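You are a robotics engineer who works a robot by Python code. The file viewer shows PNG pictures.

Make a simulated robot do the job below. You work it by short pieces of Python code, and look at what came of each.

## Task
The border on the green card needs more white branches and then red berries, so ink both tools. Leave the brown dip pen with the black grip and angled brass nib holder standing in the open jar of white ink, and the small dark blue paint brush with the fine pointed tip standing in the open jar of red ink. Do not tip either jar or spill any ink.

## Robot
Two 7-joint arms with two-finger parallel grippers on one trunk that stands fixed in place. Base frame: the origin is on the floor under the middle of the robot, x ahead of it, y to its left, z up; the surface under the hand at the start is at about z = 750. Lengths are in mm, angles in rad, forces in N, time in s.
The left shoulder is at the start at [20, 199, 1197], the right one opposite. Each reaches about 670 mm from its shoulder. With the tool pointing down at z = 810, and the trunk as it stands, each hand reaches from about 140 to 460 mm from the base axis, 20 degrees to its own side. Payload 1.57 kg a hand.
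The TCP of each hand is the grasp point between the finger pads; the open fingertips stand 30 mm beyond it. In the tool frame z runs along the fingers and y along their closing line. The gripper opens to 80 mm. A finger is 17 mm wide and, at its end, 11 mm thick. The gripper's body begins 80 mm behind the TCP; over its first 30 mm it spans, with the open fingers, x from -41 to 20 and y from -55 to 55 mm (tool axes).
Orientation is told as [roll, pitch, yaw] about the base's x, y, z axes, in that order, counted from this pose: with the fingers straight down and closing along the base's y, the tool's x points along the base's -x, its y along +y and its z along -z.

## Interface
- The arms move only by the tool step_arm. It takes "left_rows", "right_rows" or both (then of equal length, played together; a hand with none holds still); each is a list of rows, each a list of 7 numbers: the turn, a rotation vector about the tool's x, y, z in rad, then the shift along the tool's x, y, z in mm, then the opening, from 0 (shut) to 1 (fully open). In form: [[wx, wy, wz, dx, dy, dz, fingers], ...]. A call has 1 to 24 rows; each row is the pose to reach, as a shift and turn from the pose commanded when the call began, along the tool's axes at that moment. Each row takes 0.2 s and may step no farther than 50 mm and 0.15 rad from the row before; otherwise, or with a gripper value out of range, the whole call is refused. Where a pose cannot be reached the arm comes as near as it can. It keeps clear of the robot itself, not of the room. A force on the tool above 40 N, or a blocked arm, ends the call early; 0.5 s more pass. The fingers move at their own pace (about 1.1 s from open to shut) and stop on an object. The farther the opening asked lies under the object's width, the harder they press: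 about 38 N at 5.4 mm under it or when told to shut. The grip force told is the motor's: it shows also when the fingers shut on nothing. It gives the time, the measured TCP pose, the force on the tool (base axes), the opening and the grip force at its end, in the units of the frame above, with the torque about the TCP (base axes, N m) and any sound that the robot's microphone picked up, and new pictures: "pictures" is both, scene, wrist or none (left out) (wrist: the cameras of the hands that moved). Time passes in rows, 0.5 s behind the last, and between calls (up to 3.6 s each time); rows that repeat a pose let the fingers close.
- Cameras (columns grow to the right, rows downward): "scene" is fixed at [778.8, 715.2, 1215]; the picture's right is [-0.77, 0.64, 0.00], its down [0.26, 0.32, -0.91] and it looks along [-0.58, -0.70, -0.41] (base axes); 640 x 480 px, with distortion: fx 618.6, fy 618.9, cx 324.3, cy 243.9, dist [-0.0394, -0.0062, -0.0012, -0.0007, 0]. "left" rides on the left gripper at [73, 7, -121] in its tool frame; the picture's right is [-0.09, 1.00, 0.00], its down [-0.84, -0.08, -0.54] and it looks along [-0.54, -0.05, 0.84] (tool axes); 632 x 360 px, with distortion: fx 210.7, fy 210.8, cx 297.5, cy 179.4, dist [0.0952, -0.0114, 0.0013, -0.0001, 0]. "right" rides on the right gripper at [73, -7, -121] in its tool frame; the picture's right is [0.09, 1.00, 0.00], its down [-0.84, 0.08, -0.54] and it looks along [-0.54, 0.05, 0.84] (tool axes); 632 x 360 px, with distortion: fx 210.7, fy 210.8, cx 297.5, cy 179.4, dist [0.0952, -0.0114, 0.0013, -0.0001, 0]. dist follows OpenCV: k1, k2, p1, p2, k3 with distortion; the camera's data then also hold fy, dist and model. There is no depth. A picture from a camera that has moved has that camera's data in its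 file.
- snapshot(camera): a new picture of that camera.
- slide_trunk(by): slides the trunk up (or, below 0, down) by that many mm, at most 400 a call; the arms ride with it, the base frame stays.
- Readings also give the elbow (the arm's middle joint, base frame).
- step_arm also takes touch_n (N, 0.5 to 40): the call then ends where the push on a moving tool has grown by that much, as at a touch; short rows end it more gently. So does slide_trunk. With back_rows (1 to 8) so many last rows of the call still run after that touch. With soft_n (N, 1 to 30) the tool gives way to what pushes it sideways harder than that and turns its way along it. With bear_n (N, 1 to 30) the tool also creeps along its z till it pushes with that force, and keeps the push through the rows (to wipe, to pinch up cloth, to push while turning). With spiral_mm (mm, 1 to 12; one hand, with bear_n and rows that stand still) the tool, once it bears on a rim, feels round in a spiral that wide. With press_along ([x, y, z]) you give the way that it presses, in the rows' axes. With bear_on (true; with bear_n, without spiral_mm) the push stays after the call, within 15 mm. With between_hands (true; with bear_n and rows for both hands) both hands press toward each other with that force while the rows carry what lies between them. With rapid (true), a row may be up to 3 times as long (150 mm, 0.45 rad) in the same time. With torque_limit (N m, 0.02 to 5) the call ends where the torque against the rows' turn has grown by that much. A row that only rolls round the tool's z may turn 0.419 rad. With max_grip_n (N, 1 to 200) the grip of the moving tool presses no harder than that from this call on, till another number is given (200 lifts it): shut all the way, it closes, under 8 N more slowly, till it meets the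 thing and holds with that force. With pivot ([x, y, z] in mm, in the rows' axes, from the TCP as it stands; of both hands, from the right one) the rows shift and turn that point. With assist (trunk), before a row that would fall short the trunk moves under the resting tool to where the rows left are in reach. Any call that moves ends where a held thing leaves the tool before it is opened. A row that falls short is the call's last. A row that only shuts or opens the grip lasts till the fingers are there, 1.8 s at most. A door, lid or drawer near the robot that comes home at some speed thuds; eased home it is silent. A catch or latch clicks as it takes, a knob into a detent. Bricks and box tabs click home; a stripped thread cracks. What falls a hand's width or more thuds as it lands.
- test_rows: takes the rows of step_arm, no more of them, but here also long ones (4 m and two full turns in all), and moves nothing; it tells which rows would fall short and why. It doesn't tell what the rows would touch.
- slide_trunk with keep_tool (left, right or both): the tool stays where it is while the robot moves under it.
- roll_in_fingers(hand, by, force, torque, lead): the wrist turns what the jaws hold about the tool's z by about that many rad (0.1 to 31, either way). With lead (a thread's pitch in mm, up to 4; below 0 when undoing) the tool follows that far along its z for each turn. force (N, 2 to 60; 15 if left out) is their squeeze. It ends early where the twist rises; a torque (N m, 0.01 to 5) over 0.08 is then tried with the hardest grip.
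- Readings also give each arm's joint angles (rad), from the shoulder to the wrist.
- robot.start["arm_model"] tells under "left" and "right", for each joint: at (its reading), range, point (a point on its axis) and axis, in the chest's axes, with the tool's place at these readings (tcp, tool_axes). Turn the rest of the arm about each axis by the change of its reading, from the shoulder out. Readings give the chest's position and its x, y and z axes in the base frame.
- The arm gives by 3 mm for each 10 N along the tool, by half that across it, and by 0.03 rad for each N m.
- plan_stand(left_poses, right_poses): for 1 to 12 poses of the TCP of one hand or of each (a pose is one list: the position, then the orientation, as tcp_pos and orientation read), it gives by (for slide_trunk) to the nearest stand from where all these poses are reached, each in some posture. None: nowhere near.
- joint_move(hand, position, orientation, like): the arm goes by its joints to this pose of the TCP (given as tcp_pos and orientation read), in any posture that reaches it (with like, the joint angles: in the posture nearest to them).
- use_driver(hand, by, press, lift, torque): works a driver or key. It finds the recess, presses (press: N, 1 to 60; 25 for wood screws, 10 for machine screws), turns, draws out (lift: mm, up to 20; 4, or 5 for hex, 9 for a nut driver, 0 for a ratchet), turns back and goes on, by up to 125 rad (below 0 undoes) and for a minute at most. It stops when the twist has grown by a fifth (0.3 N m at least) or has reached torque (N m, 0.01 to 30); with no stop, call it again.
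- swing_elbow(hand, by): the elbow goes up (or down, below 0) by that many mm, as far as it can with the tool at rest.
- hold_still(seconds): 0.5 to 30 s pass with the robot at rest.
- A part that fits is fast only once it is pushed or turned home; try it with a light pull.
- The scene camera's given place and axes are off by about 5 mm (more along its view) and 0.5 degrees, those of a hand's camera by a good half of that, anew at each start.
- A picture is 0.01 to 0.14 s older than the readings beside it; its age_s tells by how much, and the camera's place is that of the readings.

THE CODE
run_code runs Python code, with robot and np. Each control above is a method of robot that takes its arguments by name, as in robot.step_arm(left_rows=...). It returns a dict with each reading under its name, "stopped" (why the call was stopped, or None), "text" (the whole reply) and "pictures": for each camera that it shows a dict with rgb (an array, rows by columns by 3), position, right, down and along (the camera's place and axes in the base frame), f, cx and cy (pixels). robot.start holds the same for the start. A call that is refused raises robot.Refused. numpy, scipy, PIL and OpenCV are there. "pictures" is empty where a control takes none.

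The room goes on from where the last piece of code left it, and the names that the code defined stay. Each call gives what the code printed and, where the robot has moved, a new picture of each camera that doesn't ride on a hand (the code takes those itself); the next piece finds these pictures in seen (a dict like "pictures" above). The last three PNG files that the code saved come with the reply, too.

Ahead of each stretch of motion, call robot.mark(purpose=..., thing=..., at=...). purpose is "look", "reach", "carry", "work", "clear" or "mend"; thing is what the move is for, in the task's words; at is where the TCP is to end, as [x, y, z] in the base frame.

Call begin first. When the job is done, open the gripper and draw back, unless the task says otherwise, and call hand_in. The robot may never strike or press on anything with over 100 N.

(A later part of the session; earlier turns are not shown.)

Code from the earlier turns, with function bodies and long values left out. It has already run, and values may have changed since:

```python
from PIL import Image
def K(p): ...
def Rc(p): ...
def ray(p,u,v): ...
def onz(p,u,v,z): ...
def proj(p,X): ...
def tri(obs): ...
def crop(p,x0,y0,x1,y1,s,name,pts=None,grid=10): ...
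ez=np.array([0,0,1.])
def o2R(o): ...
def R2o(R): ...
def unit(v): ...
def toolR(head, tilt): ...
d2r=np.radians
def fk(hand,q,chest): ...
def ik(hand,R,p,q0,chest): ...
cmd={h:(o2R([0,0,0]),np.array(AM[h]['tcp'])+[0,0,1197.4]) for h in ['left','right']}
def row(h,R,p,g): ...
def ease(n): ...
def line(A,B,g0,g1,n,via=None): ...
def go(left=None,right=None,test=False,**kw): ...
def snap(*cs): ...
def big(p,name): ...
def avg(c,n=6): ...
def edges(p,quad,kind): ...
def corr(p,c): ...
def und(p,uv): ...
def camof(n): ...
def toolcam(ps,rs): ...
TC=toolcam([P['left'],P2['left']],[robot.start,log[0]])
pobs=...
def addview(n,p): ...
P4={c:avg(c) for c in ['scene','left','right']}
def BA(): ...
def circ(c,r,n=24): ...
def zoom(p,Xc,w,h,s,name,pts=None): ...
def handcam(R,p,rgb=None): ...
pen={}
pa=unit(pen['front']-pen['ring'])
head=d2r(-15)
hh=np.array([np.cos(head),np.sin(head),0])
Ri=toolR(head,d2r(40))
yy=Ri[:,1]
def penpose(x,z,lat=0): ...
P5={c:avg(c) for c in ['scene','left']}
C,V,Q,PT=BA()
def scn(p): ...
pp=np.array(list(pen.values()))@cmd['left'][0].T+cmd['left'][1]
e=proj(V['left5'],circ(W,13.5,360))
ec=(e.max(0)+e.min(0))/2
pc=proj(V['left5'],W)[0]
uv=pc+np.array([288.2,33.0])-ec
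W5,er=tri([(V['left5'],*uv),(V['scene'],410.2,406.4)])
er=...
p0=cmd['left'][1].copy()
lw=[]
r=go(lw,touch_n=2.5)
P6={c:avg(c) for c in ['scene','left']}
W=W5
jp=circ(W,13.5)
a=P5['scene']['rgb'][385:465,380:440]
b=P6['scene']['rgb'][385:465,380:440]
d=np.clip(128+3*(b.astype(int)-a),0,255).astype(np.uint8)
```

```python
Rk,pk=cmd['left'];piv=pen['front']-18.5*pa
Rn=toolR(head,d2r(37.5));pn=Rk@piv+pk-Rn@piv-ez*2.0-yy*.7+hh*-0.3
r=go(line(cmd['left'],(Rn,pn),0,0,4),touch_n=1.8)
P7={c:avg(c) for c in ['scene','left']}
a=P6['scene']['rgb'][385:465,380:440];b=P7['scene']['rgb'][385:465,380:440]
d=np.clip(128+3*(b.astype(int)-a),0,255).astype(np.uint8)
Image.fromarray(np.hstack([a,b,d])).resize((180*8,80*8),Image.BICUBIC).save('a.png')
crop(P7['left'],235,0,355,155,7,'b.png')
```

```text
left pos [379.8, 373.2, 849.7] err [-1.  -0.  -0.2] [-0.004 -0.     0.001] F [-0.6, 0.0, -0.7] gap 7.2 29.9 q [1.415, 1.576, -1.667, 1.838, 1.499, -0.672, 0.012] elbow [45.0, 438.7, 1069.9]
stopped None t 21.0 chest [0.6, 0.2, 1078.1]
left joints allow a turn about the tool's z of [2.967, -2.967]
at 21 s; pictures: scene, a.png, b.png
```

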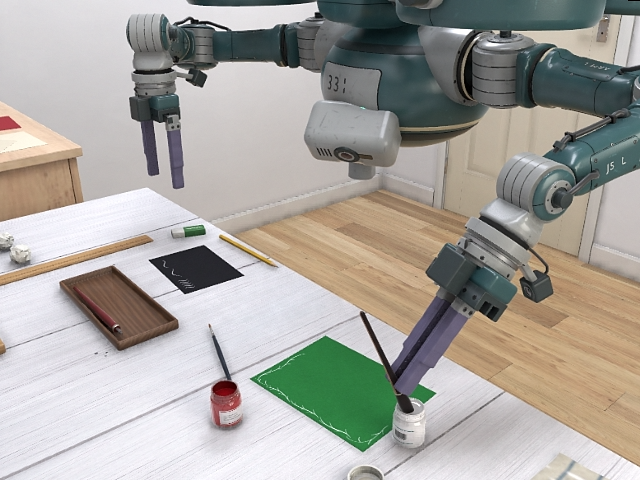

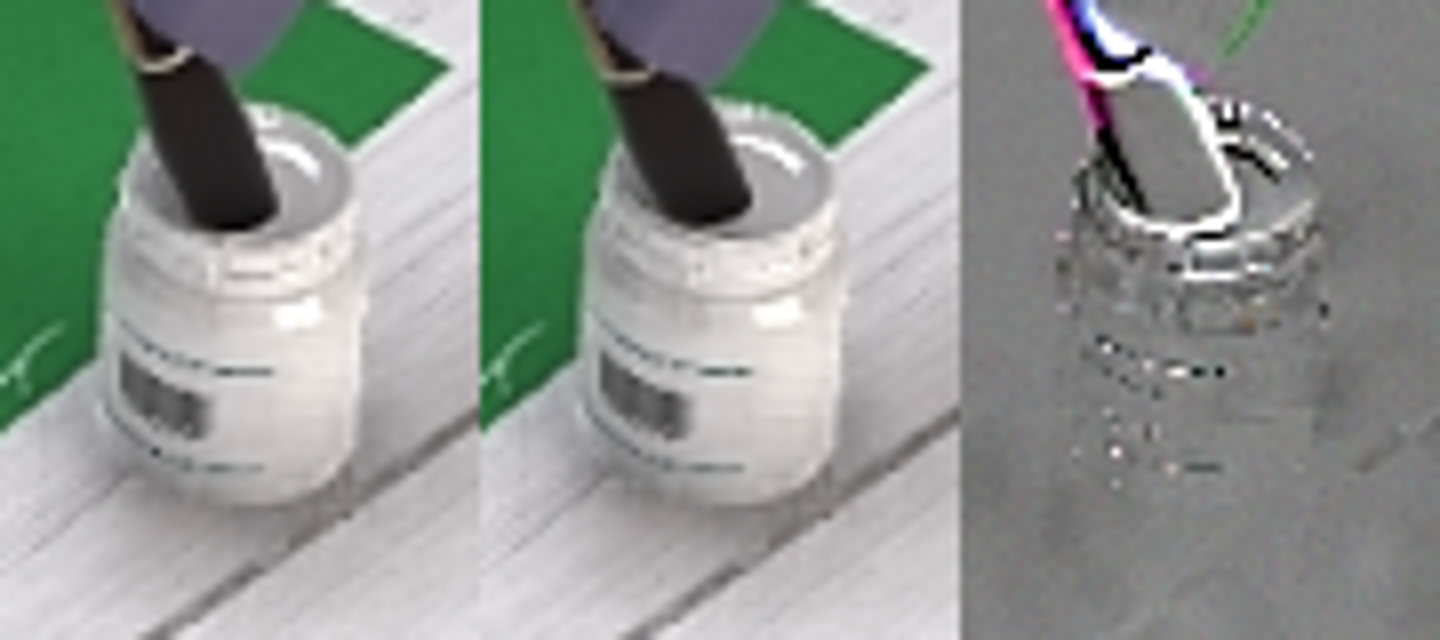

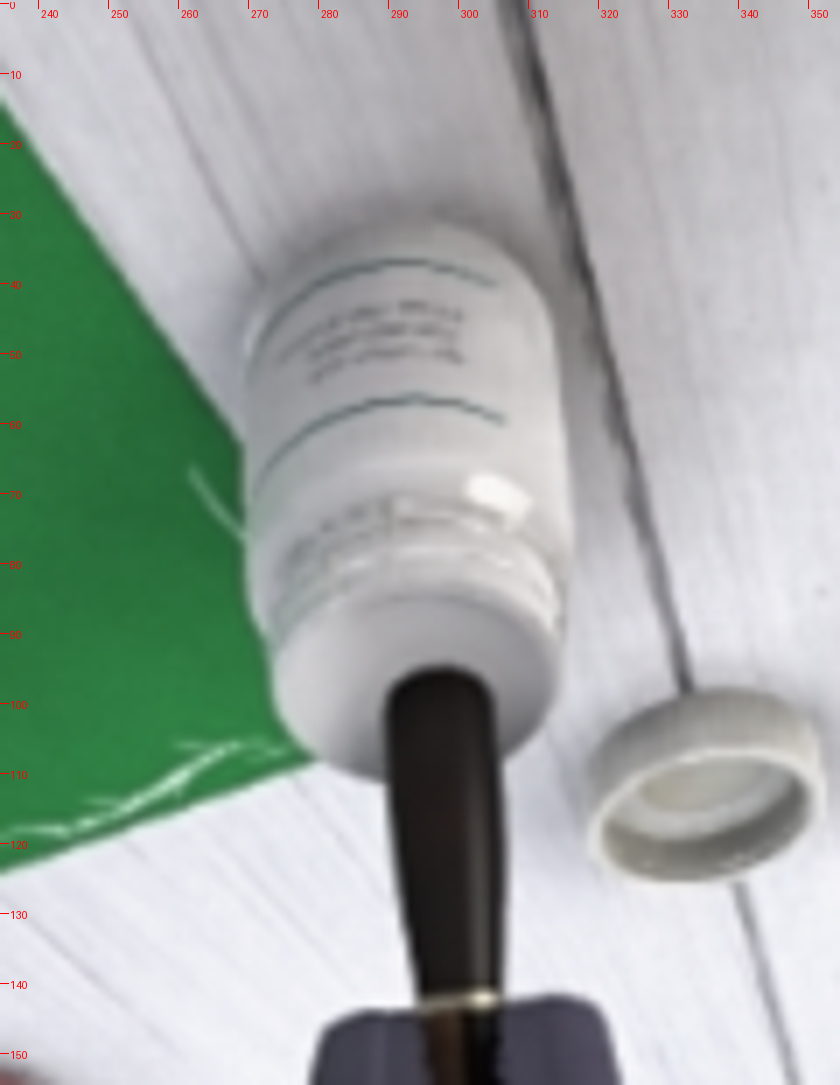

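```python
Rk,pk=cmd['left'];back=(Rk,pk-Rk[:,2]*50)
robot.mark(purpose='clear',thing='brown dip pen',at=back[1].round(1).tolist())
lw=[(Rk,pk,x) for x in (.16,.2,.25,.3,.3)]+line((Rk,pk),back,.3,.3,6)
r=go(lw)
P8={c:avg(c) for c in ['scene','left']}
a=P7['scene']['rgb'][385:465,380:440];b=P8['scene']['rgb'][385:465,380:440]
d=np.clip(128+3*(b.astype(int)-a),0,255).astype(np.uint8)
Image.fromarray(np.hstack([a,b,d])).resize((180*8,80*8),Image.BICUBIC).save('a.png')
big(P8['left'],'b.png')
```

```text
left pos [351.2, 382.0, 888.6] err [-0.2  0.9 -1. ] [-0.003 -0.001  0.002] F [-0.3, -0.1, 0.4] gap 24.8 0.1 q [1.468, 1.731, -1.573, 1.962, 1.573, -0.813, -0.038] elbow [7.7, 438.4, 1078.9]
stopped None t 24.0 chest [0.6, 0.2, 1078.1]
left joints allow a turn about the tool's z of [2.967, -2.967]
at 24 s; pictures: scene, a.png, b.png
```

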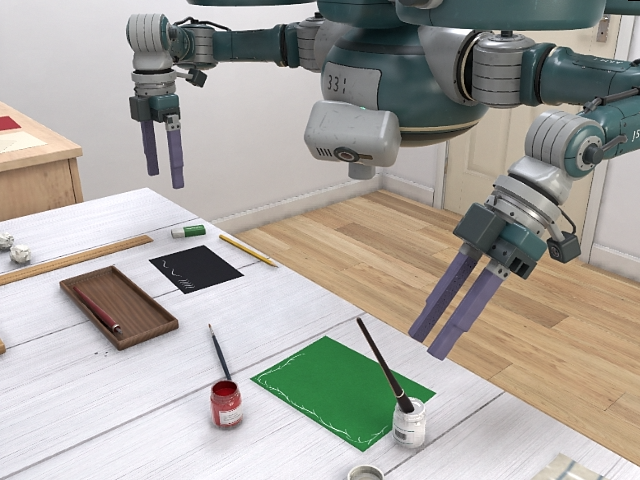

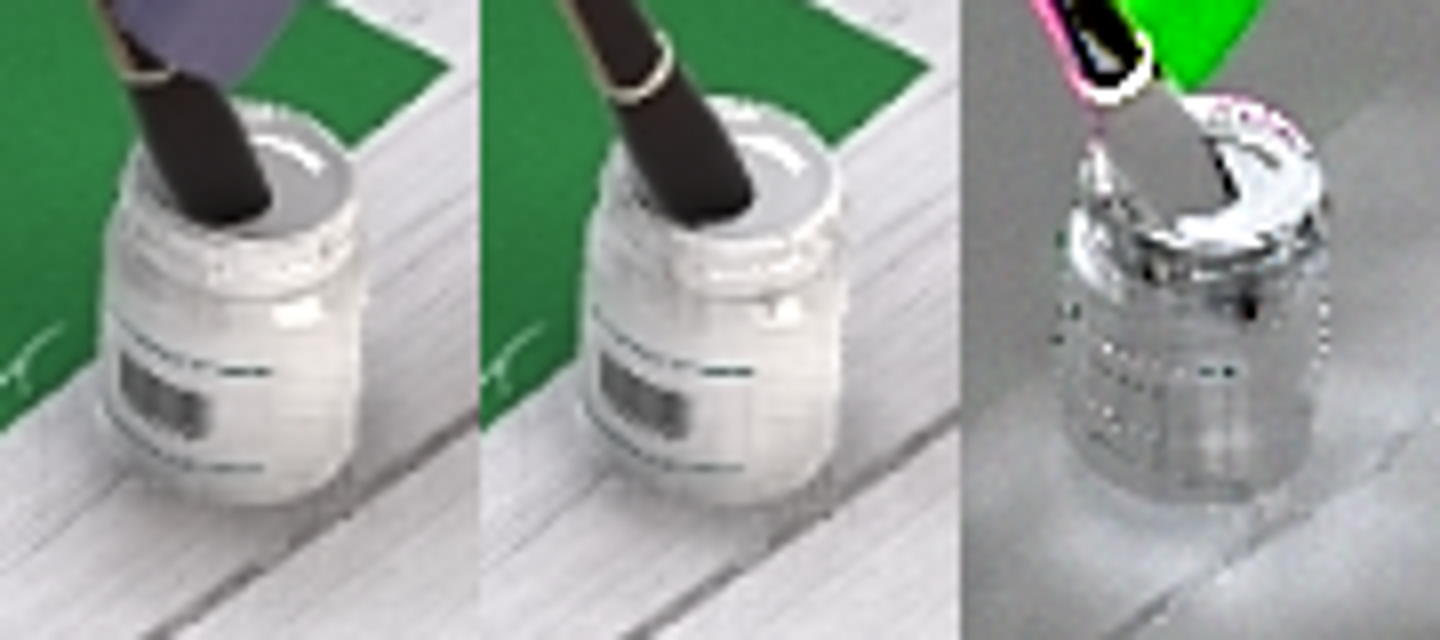

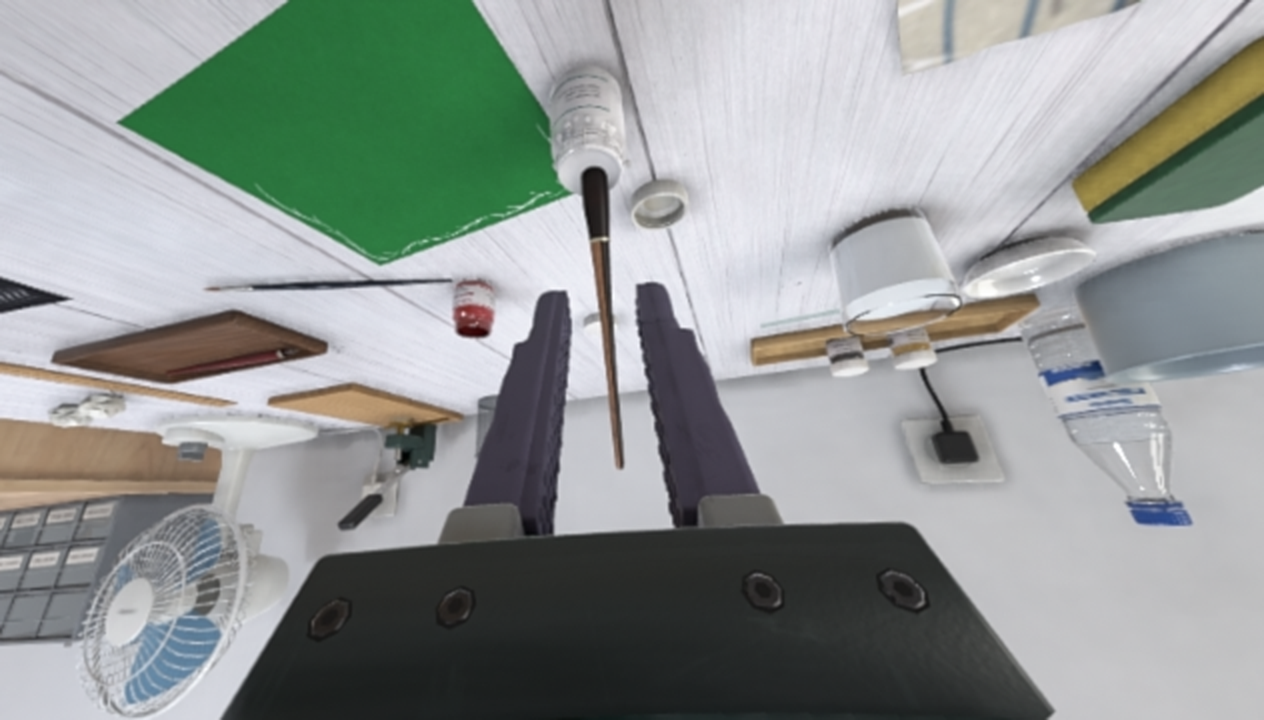

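```python
addview('left8',P8['left'])
crop(P4['left'],365,5,400,110,10,'a.png',grid=5);crop(P4['left'],365,105,400,210,10,'b.png',grid=5)
Image.fromarray(np.hstack([np.array(Image.open(n)) for n in ('a.png','b.png')])).save('a.png')
pobs['br_tip']=[('scene',208.5,323.3),('right0',308.7,139),('left2',386.8,184),('left3',409,208.5),('left4',386,204.7)]
pobs['br_tail']=[('left0',253.5,198.7),('left4',379.3,15.5),('left5',214.5,118),('right2',565.5,224.3)]
pobs['red']=[('scene',224.3,388),('left0',255.7,217.3),('right2',590.5,254.5)]
pobs['white']=[('scene',410.2,406.4),('left0',322.6,158.3),('right0',527,134.3),('left5',*uv)]
C,V,Q,PT=BA();tc=corr(TC,C['left'])
for k in PT: print(k,PT[k].round(1),tri([(V[n],u,v) for n,u,v in pobs[k]])[1])
ptail,er=tri([(V['scene'],358.3,319),(V['left8'],310,234)]);pring,er2=tri([(V['scene'],398.8,393.5),(V['left8'],299.3,119.3)]);print(ptail,er,pring,er2,'lean',np.degrees(np.arccos(unit(ptail-pring)[2])),'tip',pring-69*unit(ptail-pring))
RJ=PT['red'];jp=np.r_[circ(RJ,13.5),circ([RJ[0],RJ[1],751],17)]
zoom(scn(P8['scene']),RJ-[0,0,20],26,32,12,'b.png',jp);zoom(V['left5'],RJ-[0,0,20],26,26,14,'c.png',jp)
```

```text
left8 66 12
rms 0.37336864886549304 edge bias [-0.07  0.13  0.04]
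pen_tail [333.5   9.  753.6] [0.4, 0.5, 0.3, 0.1]
pen_ring [370.9 116.8 757.5] [1.5, 1.7, 1.0, 0.5, 0.4]
br_fer [436.9  72.3 755.4] [1.1, 0.7, 0.4, 0.2, 0.7]
white [377.2 371.5 791.1] [0.6, 0.9, 0.3, 0.7]
br_tip [425.7  38.8 753.8] [0.0, 0.5, 0.4, 0.2, 0.7]
br_tail [488.4 212.9 751.5] [0.8, 0.6, 0.4, 0.2]
red [509.5 220.3 791. ] [0.8, 0.2, 0.9]
[444.78959962 358.23223711 918.41128139] [0.5, 0.5] [394.86039314 369.36262872 815.45371044] [0.3, 0.3] lean 26.420621664927047 tip [364.89388667 376.04286611 753.66064514]
at 24 s; pictures: a.png, b.png, c.png
```

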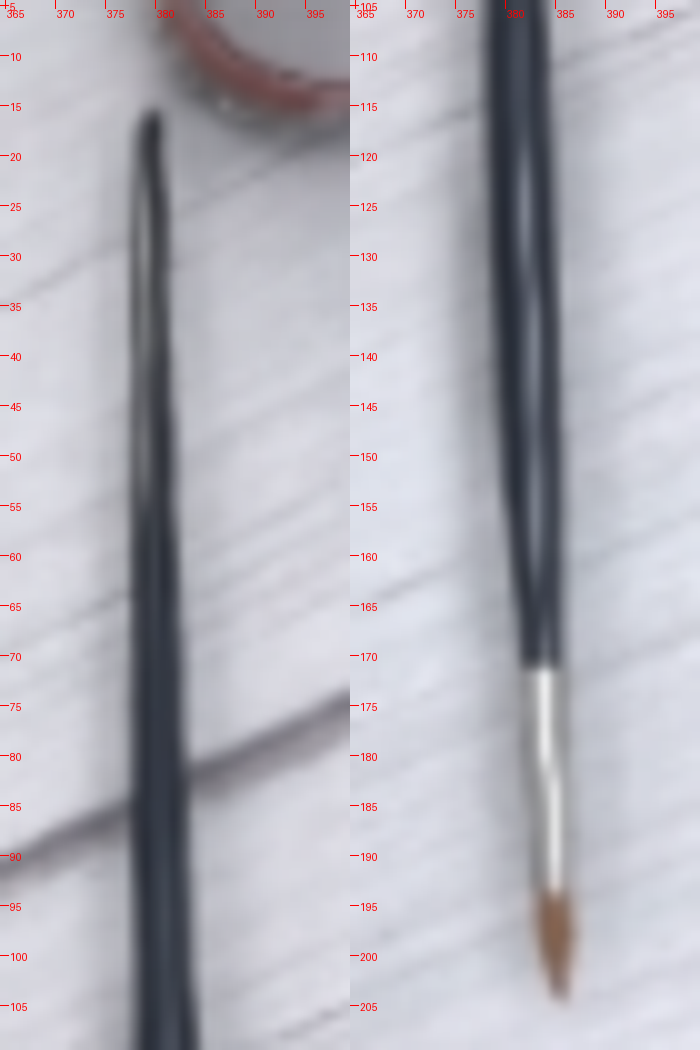

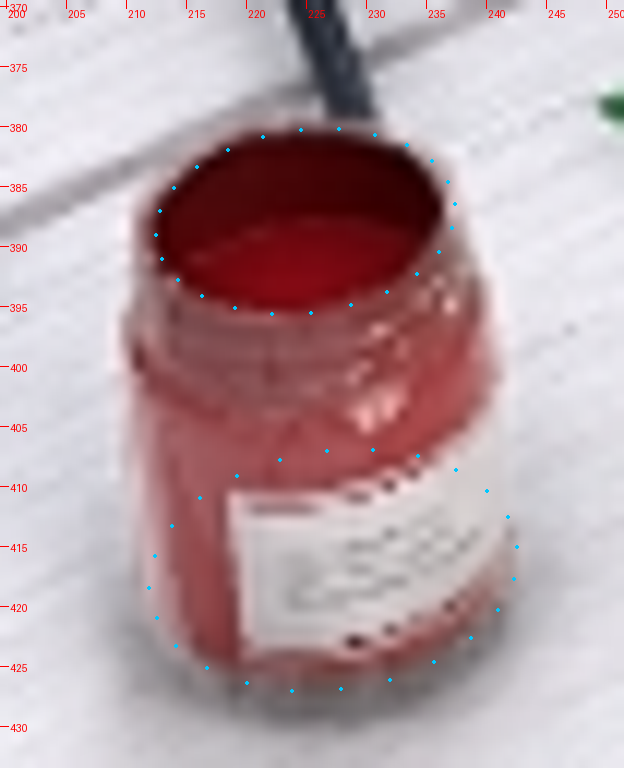

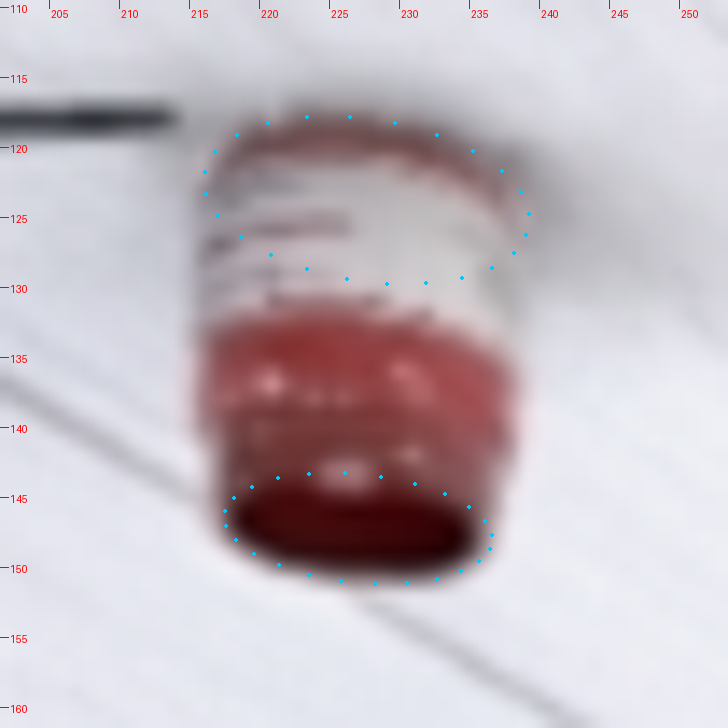

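```python
ab=unit((PT['br_tip']-PT['br_tail'])*[1,1,0]);hb=np.arctan2(ab[1],ab[0]);Rb=toolR(hb+np.pi,0)
gb=PT['br_tip']-85*ab;gb[2]=780.3;print(gb,np.degrees(hb))
lw=line(cmd['left'],(Rb,gb+[0,0,28]),.3,.3,16,via=[365,170,890])
hand_pts=np.array([[x,y,z] for x in(-9,9) for y in(-28,28) for z in(30,0,-40,-80)]+[[x,y,z] for x in(-41,0,20) for y in(-55,0,55) for z in(-80,-110,-150)]+[[95,7,-110]])
def clear(lw,A,B):
    s=A+(B-A)*np.linspace(0,1,40)[:,None];return min(np.linalg.norm((hand_pts@R.T+p)[:,None]-s,axis=2).min() for R,p,_ in lw)
print('clearance to pen',clear(lw,W,ptail))
t=go(lw+[(Rb,gb,.3)],test=True);print(t)
if t.startswith('every') and clear(lw,W,ptail)>30:
    robot.mark(purpose='reach',thing='small dark blue paint brush',at=gb.round(1).tolist())
    r=go(lw)
    P9={c:avg(c) for c in ['scene','left','right']}
    big(P9['left'],'a.png');hc=corr(P9['left'],C['left'])
    crop(P9['left'],250,60,350,270,5,'b.png',proj(hc,PT['br_tip']+(PT['br_tail']-PT['br_tip'])*np.linspace(.2,1,15)[:,None]))
```

```text
[454.50904987 118.78886049 780.3       ] -109.79082425954428
clearance to pen 32.08559794733661
every row is in reach
left pos [455.1, 118.0, 809.1] err [ 0.6 -0.8  0.8] [ 0.002 -0.001  0.002] F [0.4, 0.3, -0.4] gap 24.8 0.0 q [1.403, 0.192, -1.482, 0.782, 1.414, -1.496, 1.815] elbow [255.7, 219.4, 1039.1]
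stopped None t 27.6 chest [0.6, 0.1, 1078.0]
left joints allow a turn about the tool's z of [4.712, -1.222]
at 28 s; pictures: scene, a.png, b.png
```

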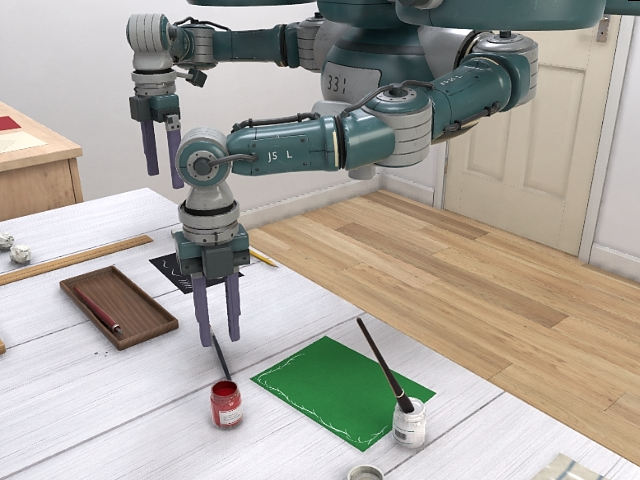

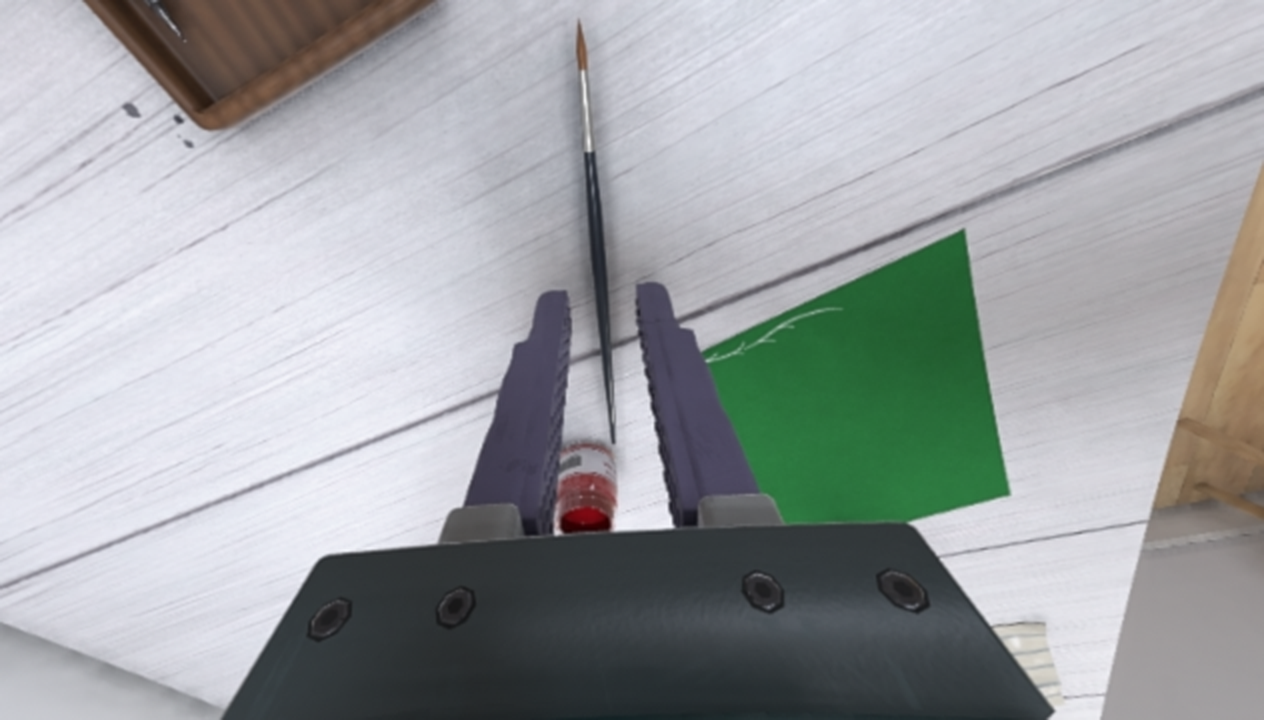

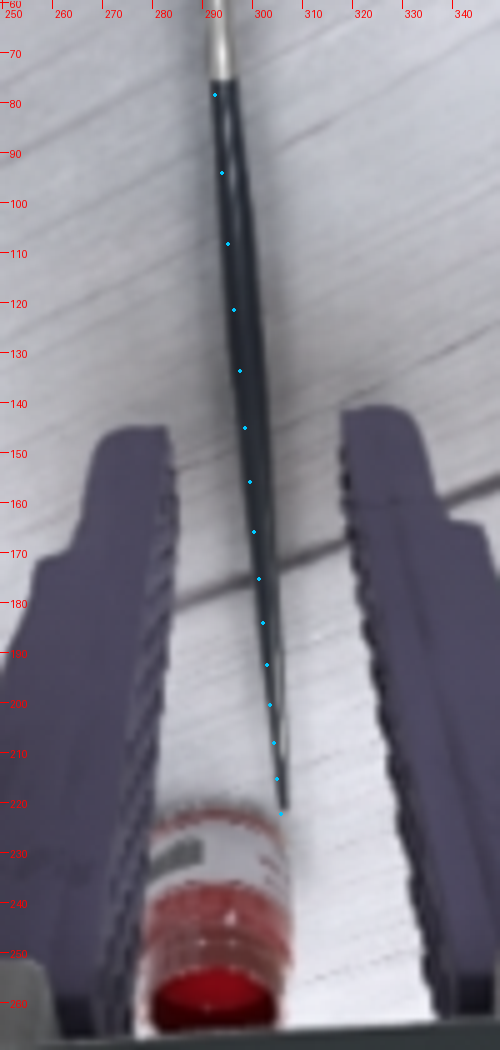

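```python
sb=Rb[:,1]
for hc_ in (hc,handcam(*cmd['left'])):
    print([(round((onz(hc_,u,v,z)-gb)@ab,1),round((onz(hc_,u,v,z)-gb)@sb,1)) for u,v,z in [(289,8.5,754.5),(294.2,75.5,754.3),(300.4,145,753.3),(306.5,221,751.5)]])
gb2=gb+1.6*sb;gb2[2]=780.0
robot.mark(purpose='reach',thing='small dark blue paint brush',at=gb2.round(1).tolist())
r=go(line(cmd['left'],(Rb,gb2),.3,.22,7),touch_n=2.5)
P10={c:avg(c) for c in ['scene','left','right']}
crop(P10['left'],250,0,350,260,4,'a.png');crop(P10['scene'],190,320,260,390,13,'b.png');crop(P10['right'],470,160,580,240,10,'c.png')
```

```text
[(np.float64(85.7), np.float64(1.8)), (np.float64(49.9), np.float64(1.5)), (np.float64(-4.6), np.float64(1.7)), (np.float64(-98.1), np.float64(1.1))]
[(np.float64(85.6), np.float64(-0.0)), (np.float64(49.7), np.float64(-0.5)), (np.float64(-4.7), np.float64(-0.5)), (np.float64(-98.2), np.float64(-1.5))]
left pos [453.3, 118.8, 780.6] err [ 0.3 -0.5  0.6] [0.003 0.001 0.002] F [-0.1, 0.1, 0.2] gap 17.3 0.6 q [1.344, 0.162, -1.487, 0.717, 1.386, -1.435, 1.785] elbow [255.6, 215.0, 1024.3]
stopped None t 29.6 chest [0.6, 0.2, 1078.0]
left joints allow a turn about the tool's z of [4.712, -1.222]
at 30 s; pictures: scene, a.png, b.png, c.png
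```

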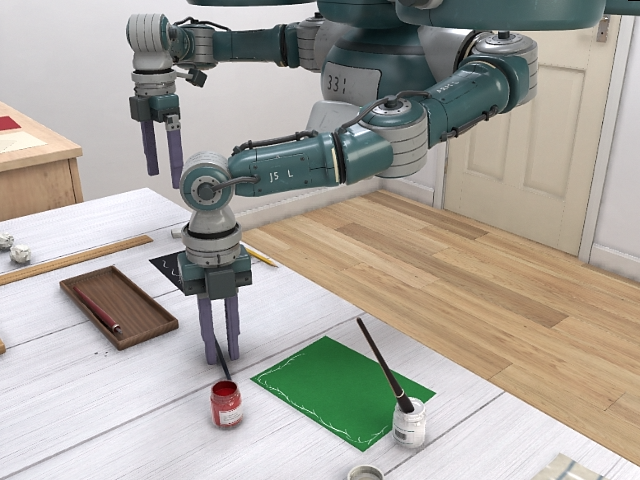

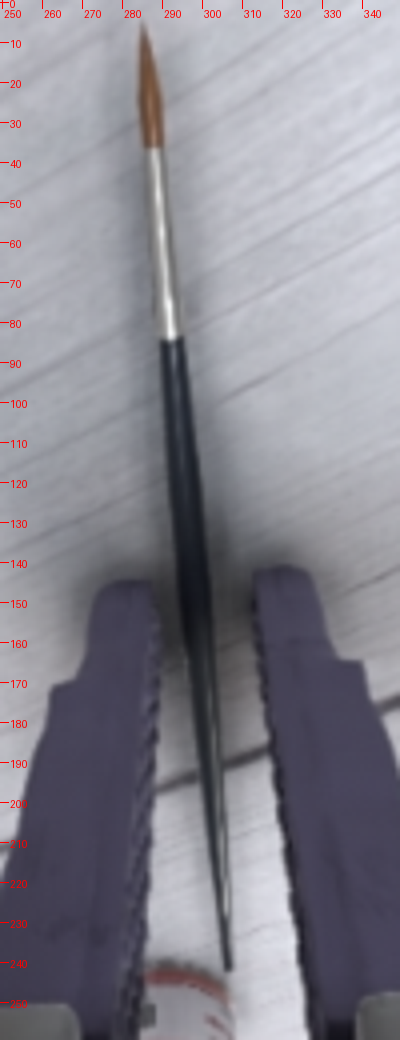

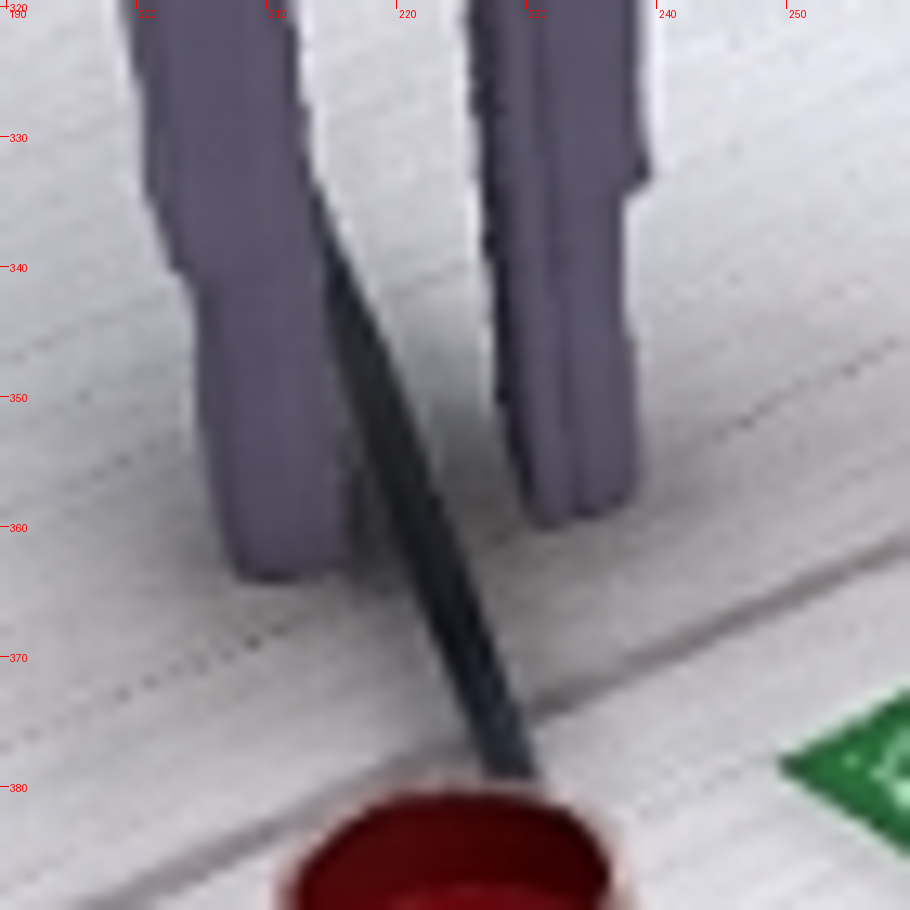

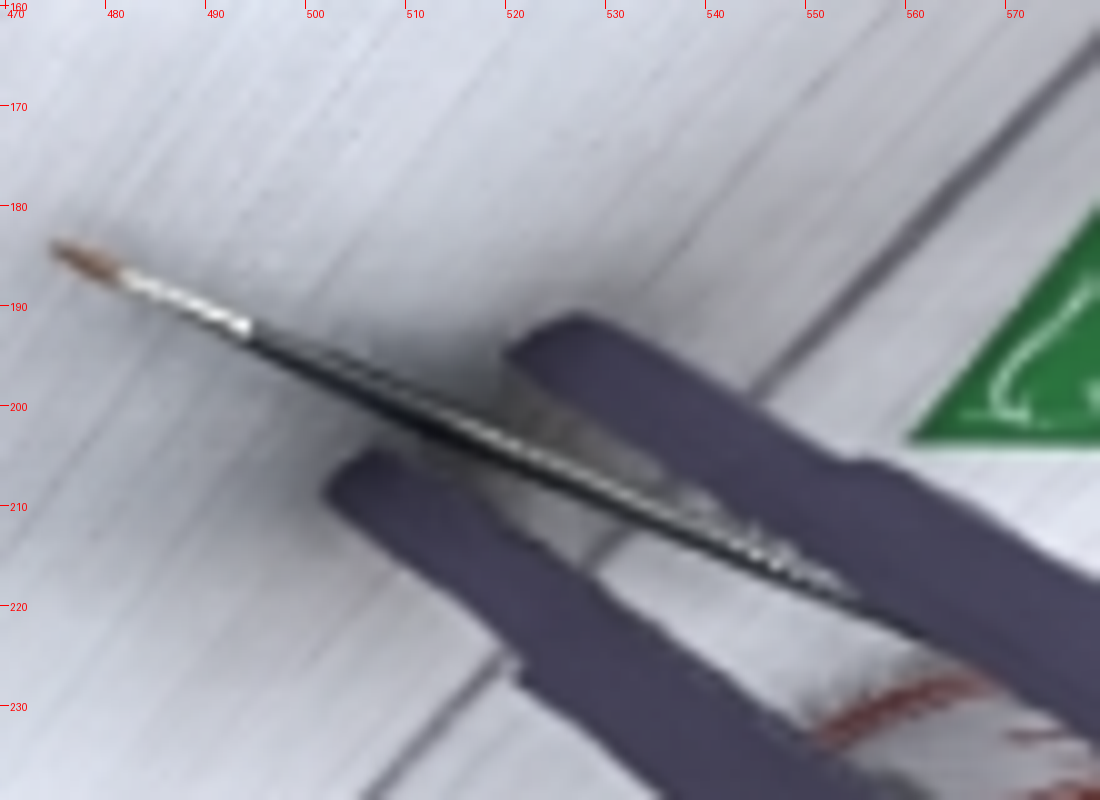

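```python
hc=handcam(*cmd['left'])
print(tri([(hc,312.7,141.7),(V['right2'],520,195)]))
print(tri([(hc,292.3,84),(V['right2'],494.5,192.5)]))
for z in (750,751,752,753):
    cs=np.array([[x,y,30] for x,y in[(-7.5,9.7),(-7.5,-9.7),(7.5,9.7)]])@Rb.T+gb2+[0,0,z-750]
    print(z,proj(V['scene'],cs[:2]).round(1).tolist(),proj(V['right2'],cs[2]).round(1))
```

```text
(array([440.92150293, 115.10292407, 750.35752875]), [0.5, 0.5])
(array([437.26270153,  73.09286426, 755.03268923]), [0.5, 0.5])
750 [[231.3, 360.3], [216.3, 363.3]] [[519.5 195.3]]
751 [[231.2, 359.6], [216.2, 362.7]] [[520.2 195.7]]
752 [[231.2, 359.0], [216.2, 362.0]] [[520.8 196.1]]
753 [[231.1, 358.3], [216.1, 361.4]] [[521.4 196.5]]
at 30 s; pictures: none, as the robot has not moved
```

```python
gb3=gb2-1.8*sb
r=go([(Rb,gb3,.22)]+[(Rb,gb3,0)]*4,max_grip_n=15)
Pc=snap('left')
if 2<r['left_finger_gap']<9:
    robot.mark(purpose='carry',thing='small dark blue paint brush',at=[513,222,842])
    r=go(line(cmd['left'],(Rb,gb3+[0,0,65]+8*sb),0,0,6))
P11={c:avg(c) for c in ['scene','left','right']}
crop(Pc['left'],250,0,350,260,4,'a.png');crop(P11['left'],250,0,350,260,4,'b.png')
Image.fromarray(np.hstack([np.array(Image.open(n)) for n in ('a.png','b.png')])).save('a.png')
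crop(P11['scene'],180,260,270,370,9,'b.png');crop(P11['right'],480,160,632,290,7,'c.png')
```

```text
left pos [455.0, 119.7, 779.8] err [ 0.3  1.  -0.2] [0.002 0.    0.004] F [-0.3, -1.6, 0.1] gap 5.3 15.7 q [1.346, 0.152, -1.485, 0.693, 1.388, -1.433, 1.772] elbow [252.9, 209.3, 1023.8]
stopped None t 31.5 chest [0.6, 0.2, 1078.0]
left_mean force [-0.07, 0.04, 0.04]
right_mean force [-0.26, 0.01, 0.0]
left joints allow a turn about the tool's z of [4.712, -1.222]
left pos [446.1, 121.1, 844.5] err [-1.1 -0.3 -0.5] [0.002 0.    0.004] F [-0.5, 0.4, 0.6] gap 5.3 16.8 q [1.477, 0.267, -1.478, 0.937, 1.456, -1.573, 1.894] elbow [255.9, 235.0, 1059.9]
stopped None t 33.1 chest [0.6, 0.2, 1079.0]
left joints allow a turn about the tool's z of [4.887, -1.047]
at 33 s; pictures: scene, a.png, b.png, c.png
```

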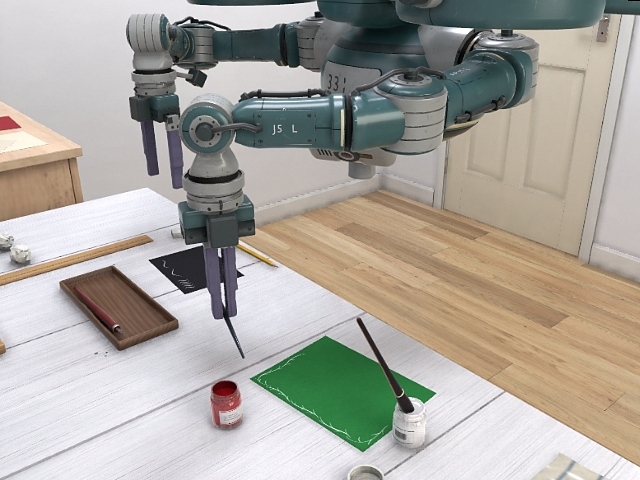

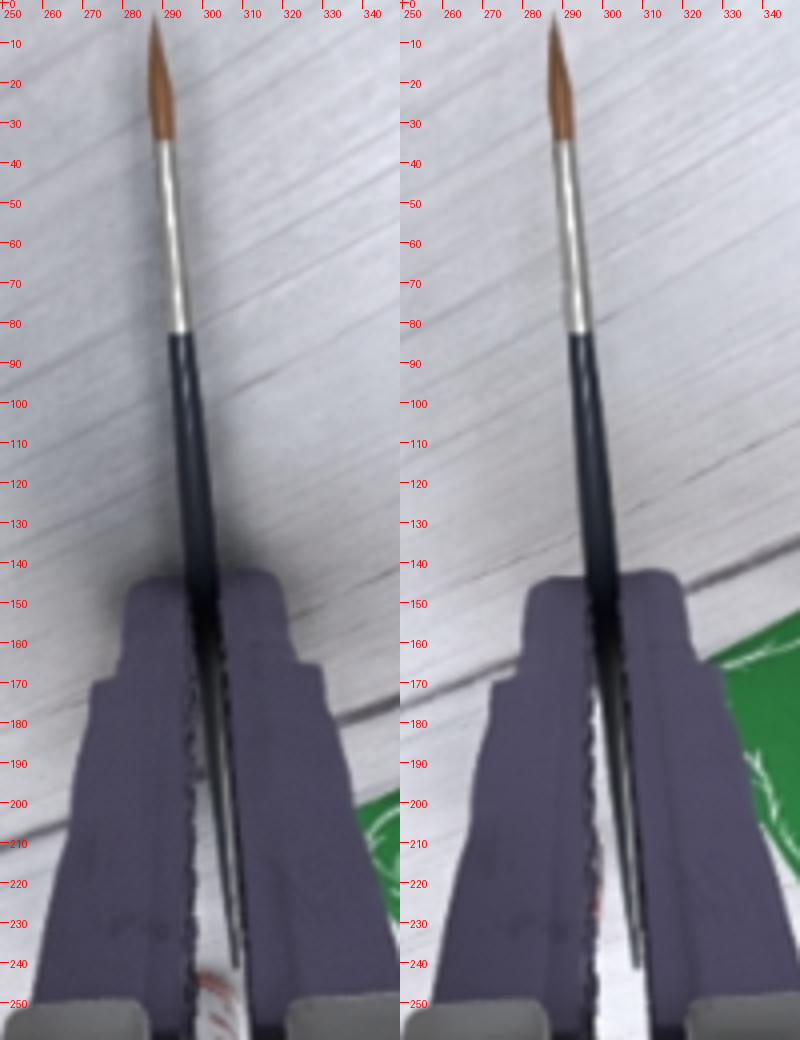

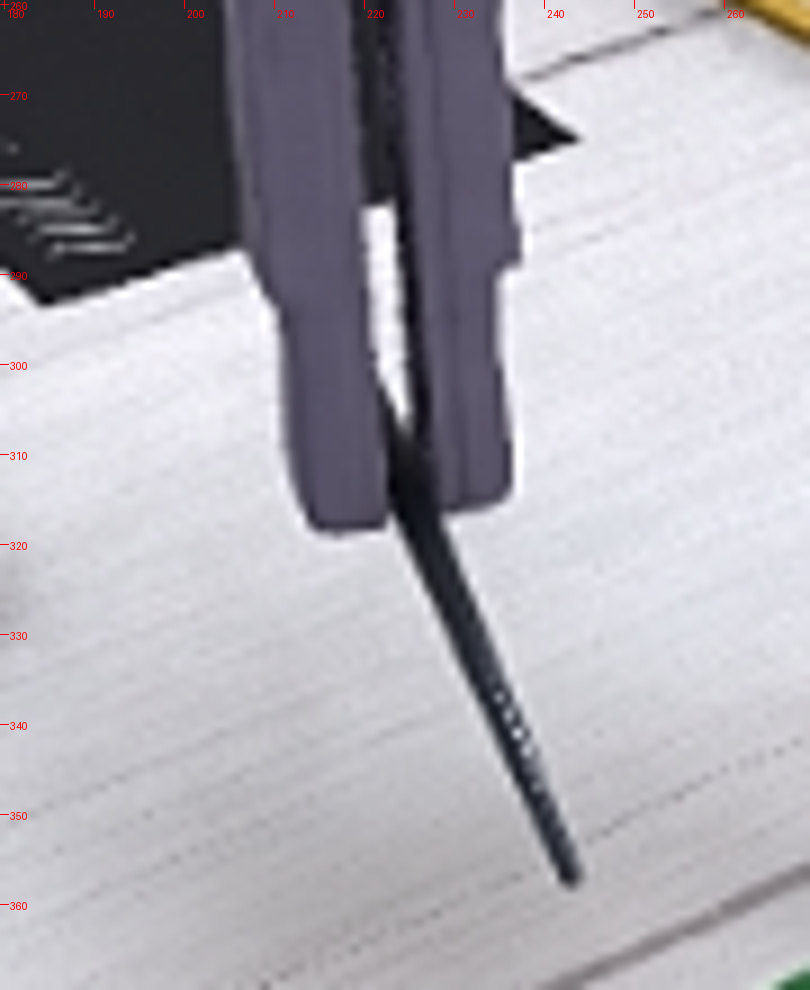

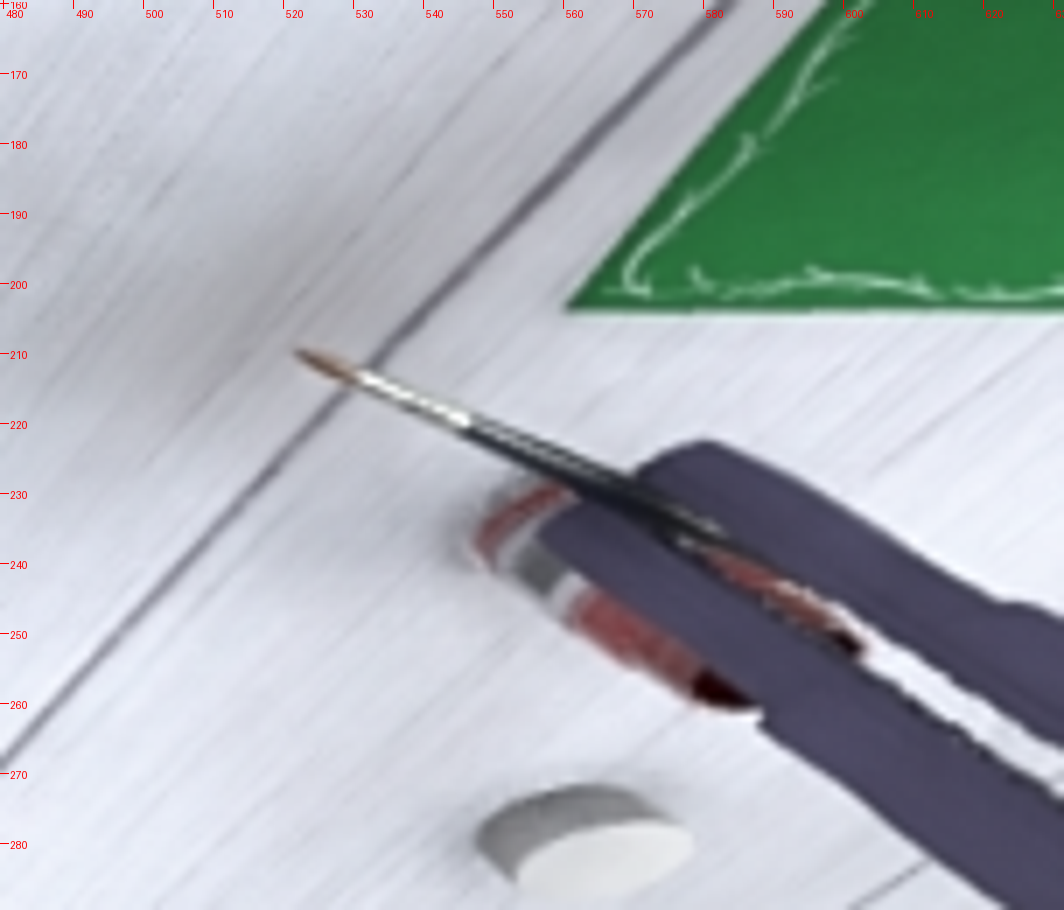

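```python
Rk,pk=o2R(r['left_orientation']),np.array(r['left_tcp_pos']);hc=handcam(Rk,pk)
bt,e1=tri([(hc,287.8,2),(V['right2'],521,209.6)]);bl,e2=tri([(hc,308.7,241.3),(V['scene'],243.2,357.3)])
br={'tip':Rk.T@(bt-pk),'tail':Rk.T@(bl-pk)};print(br,e1,e2)
head=d2r(20);hh=np.array([np.cos(head),np.sin(head),0]);Rj=toolR(head,d2r(63));yy=Rj[:,1]
print('lean',np.degrees(np.arccos(unit(Rj@(br['tail']-br['tip']))[2])))
def brpose(x,z): return Rj,np.array([RJ[0],RJ[1],z])+hh*x-Rj@br['tip']
hov=brpose(2,803);fin=brpose(-11,755)
lw=line(cmd['left'],hov,0,0,15,via=[480,190,905])
for R,p,_ in lw[::2]:print(p.round(),'tip',(R@br['tip']+p).round(),'tail',(R@br['tail']+p).round(),'cam',(R@[73,7,-121]+p).round())
print('fin',fin[1],'cam',fin[0]@[73,7,-121]+fin[1],'clear',clear(lw+[(*fin,0)],W,ptail))
t=go(lw+[(*fin,0)],test=True);print(t)
if t.startswith('every') and min((R@br['tip']+p)[2] for R,p,_ in lw)>798:
    robot.mark(purpose='carry',thing='small dark blue paint brush',at=fin[1].round(1).tolist())
    r=go(lw)
    P12={c:avg(c) for c in ['scene','left','right']}
    pp=np.array(list(br.values()))@Rj.T+hov[1];jp=np.r_[circ(RJ,13.5),pp]
    zoom(scn(P12['scene']),RJ+[0,0,10],35,45,11,'a.png',jp);big(P12['left'],'b.png')
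    crop(P12['right'],540,210,632,310,10,'c.png',proj(V['right2'],jp))
```

```text
{'tip': array([85.56553995,  0.15857301, 24.88862927]), 'tail': array([-99.61013605,  -0.74172099,  29.468947  ])} [0.2, 0.2] [0.4, 0.4]
lean 28.41817207062999
[448. 123. 846.] tip [418.  43. 820.] tail [484. 216. 818.] cam [415.  56. 966.]
[454. 136. 857.] tip [421.  60. 823.] tail [499. 228. 839.] cam [407.  63. 969.]
[467. 157. 873.] tip [430.  92. 824.] tail [524. 244. 874.] cam [395.  78. 966.]
[480. 177. 884.] tip [443. 126. 822.] tail [547. 253. 906.] cam [386.  98. 954.]
[494. 195. 891.] tip [461. 158. 817.] tail [567. 257. 933.] cam [382. 123. 935.]
[510. 212. 893.] tip [483. 190. 811.] tail [582. 256. 953.] cam [383. 151. 911.]
[523. 223. 892.] tip [504. 213. 805.] tail [592. 252. 964.] cam [389. 176. 888.]
[527. 227. 891.] tip [511. 221. 803.] tail [594. 250. 966.] cam [392. 185. 880.]
fin [514.83504422 222.06272145 842.53865558] cam [379.98831911 180.43177173 832.42802978] clear 102.5589318187938
every row is in reach
left pos [528.0, 226.5, 889.9] err [ 0.9 -0.  -0.6] [ 0.003 -0.002  0.005] F [-0.1, -0.2, -0.2] gap 5.3 16.2 q [1.571, 0.654, -1.948, 1.682, 0.347, -1.251, 1.836] elbow [224.2, 325.1, 1065.9]
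stopped None t 36.5 chest [0.6, 0.1, 1078.0]
left joints allow a turn about the tool's z of [0.524, -2.793]
at 36 s; pictures: scene, a.png, b.png, c.png
```

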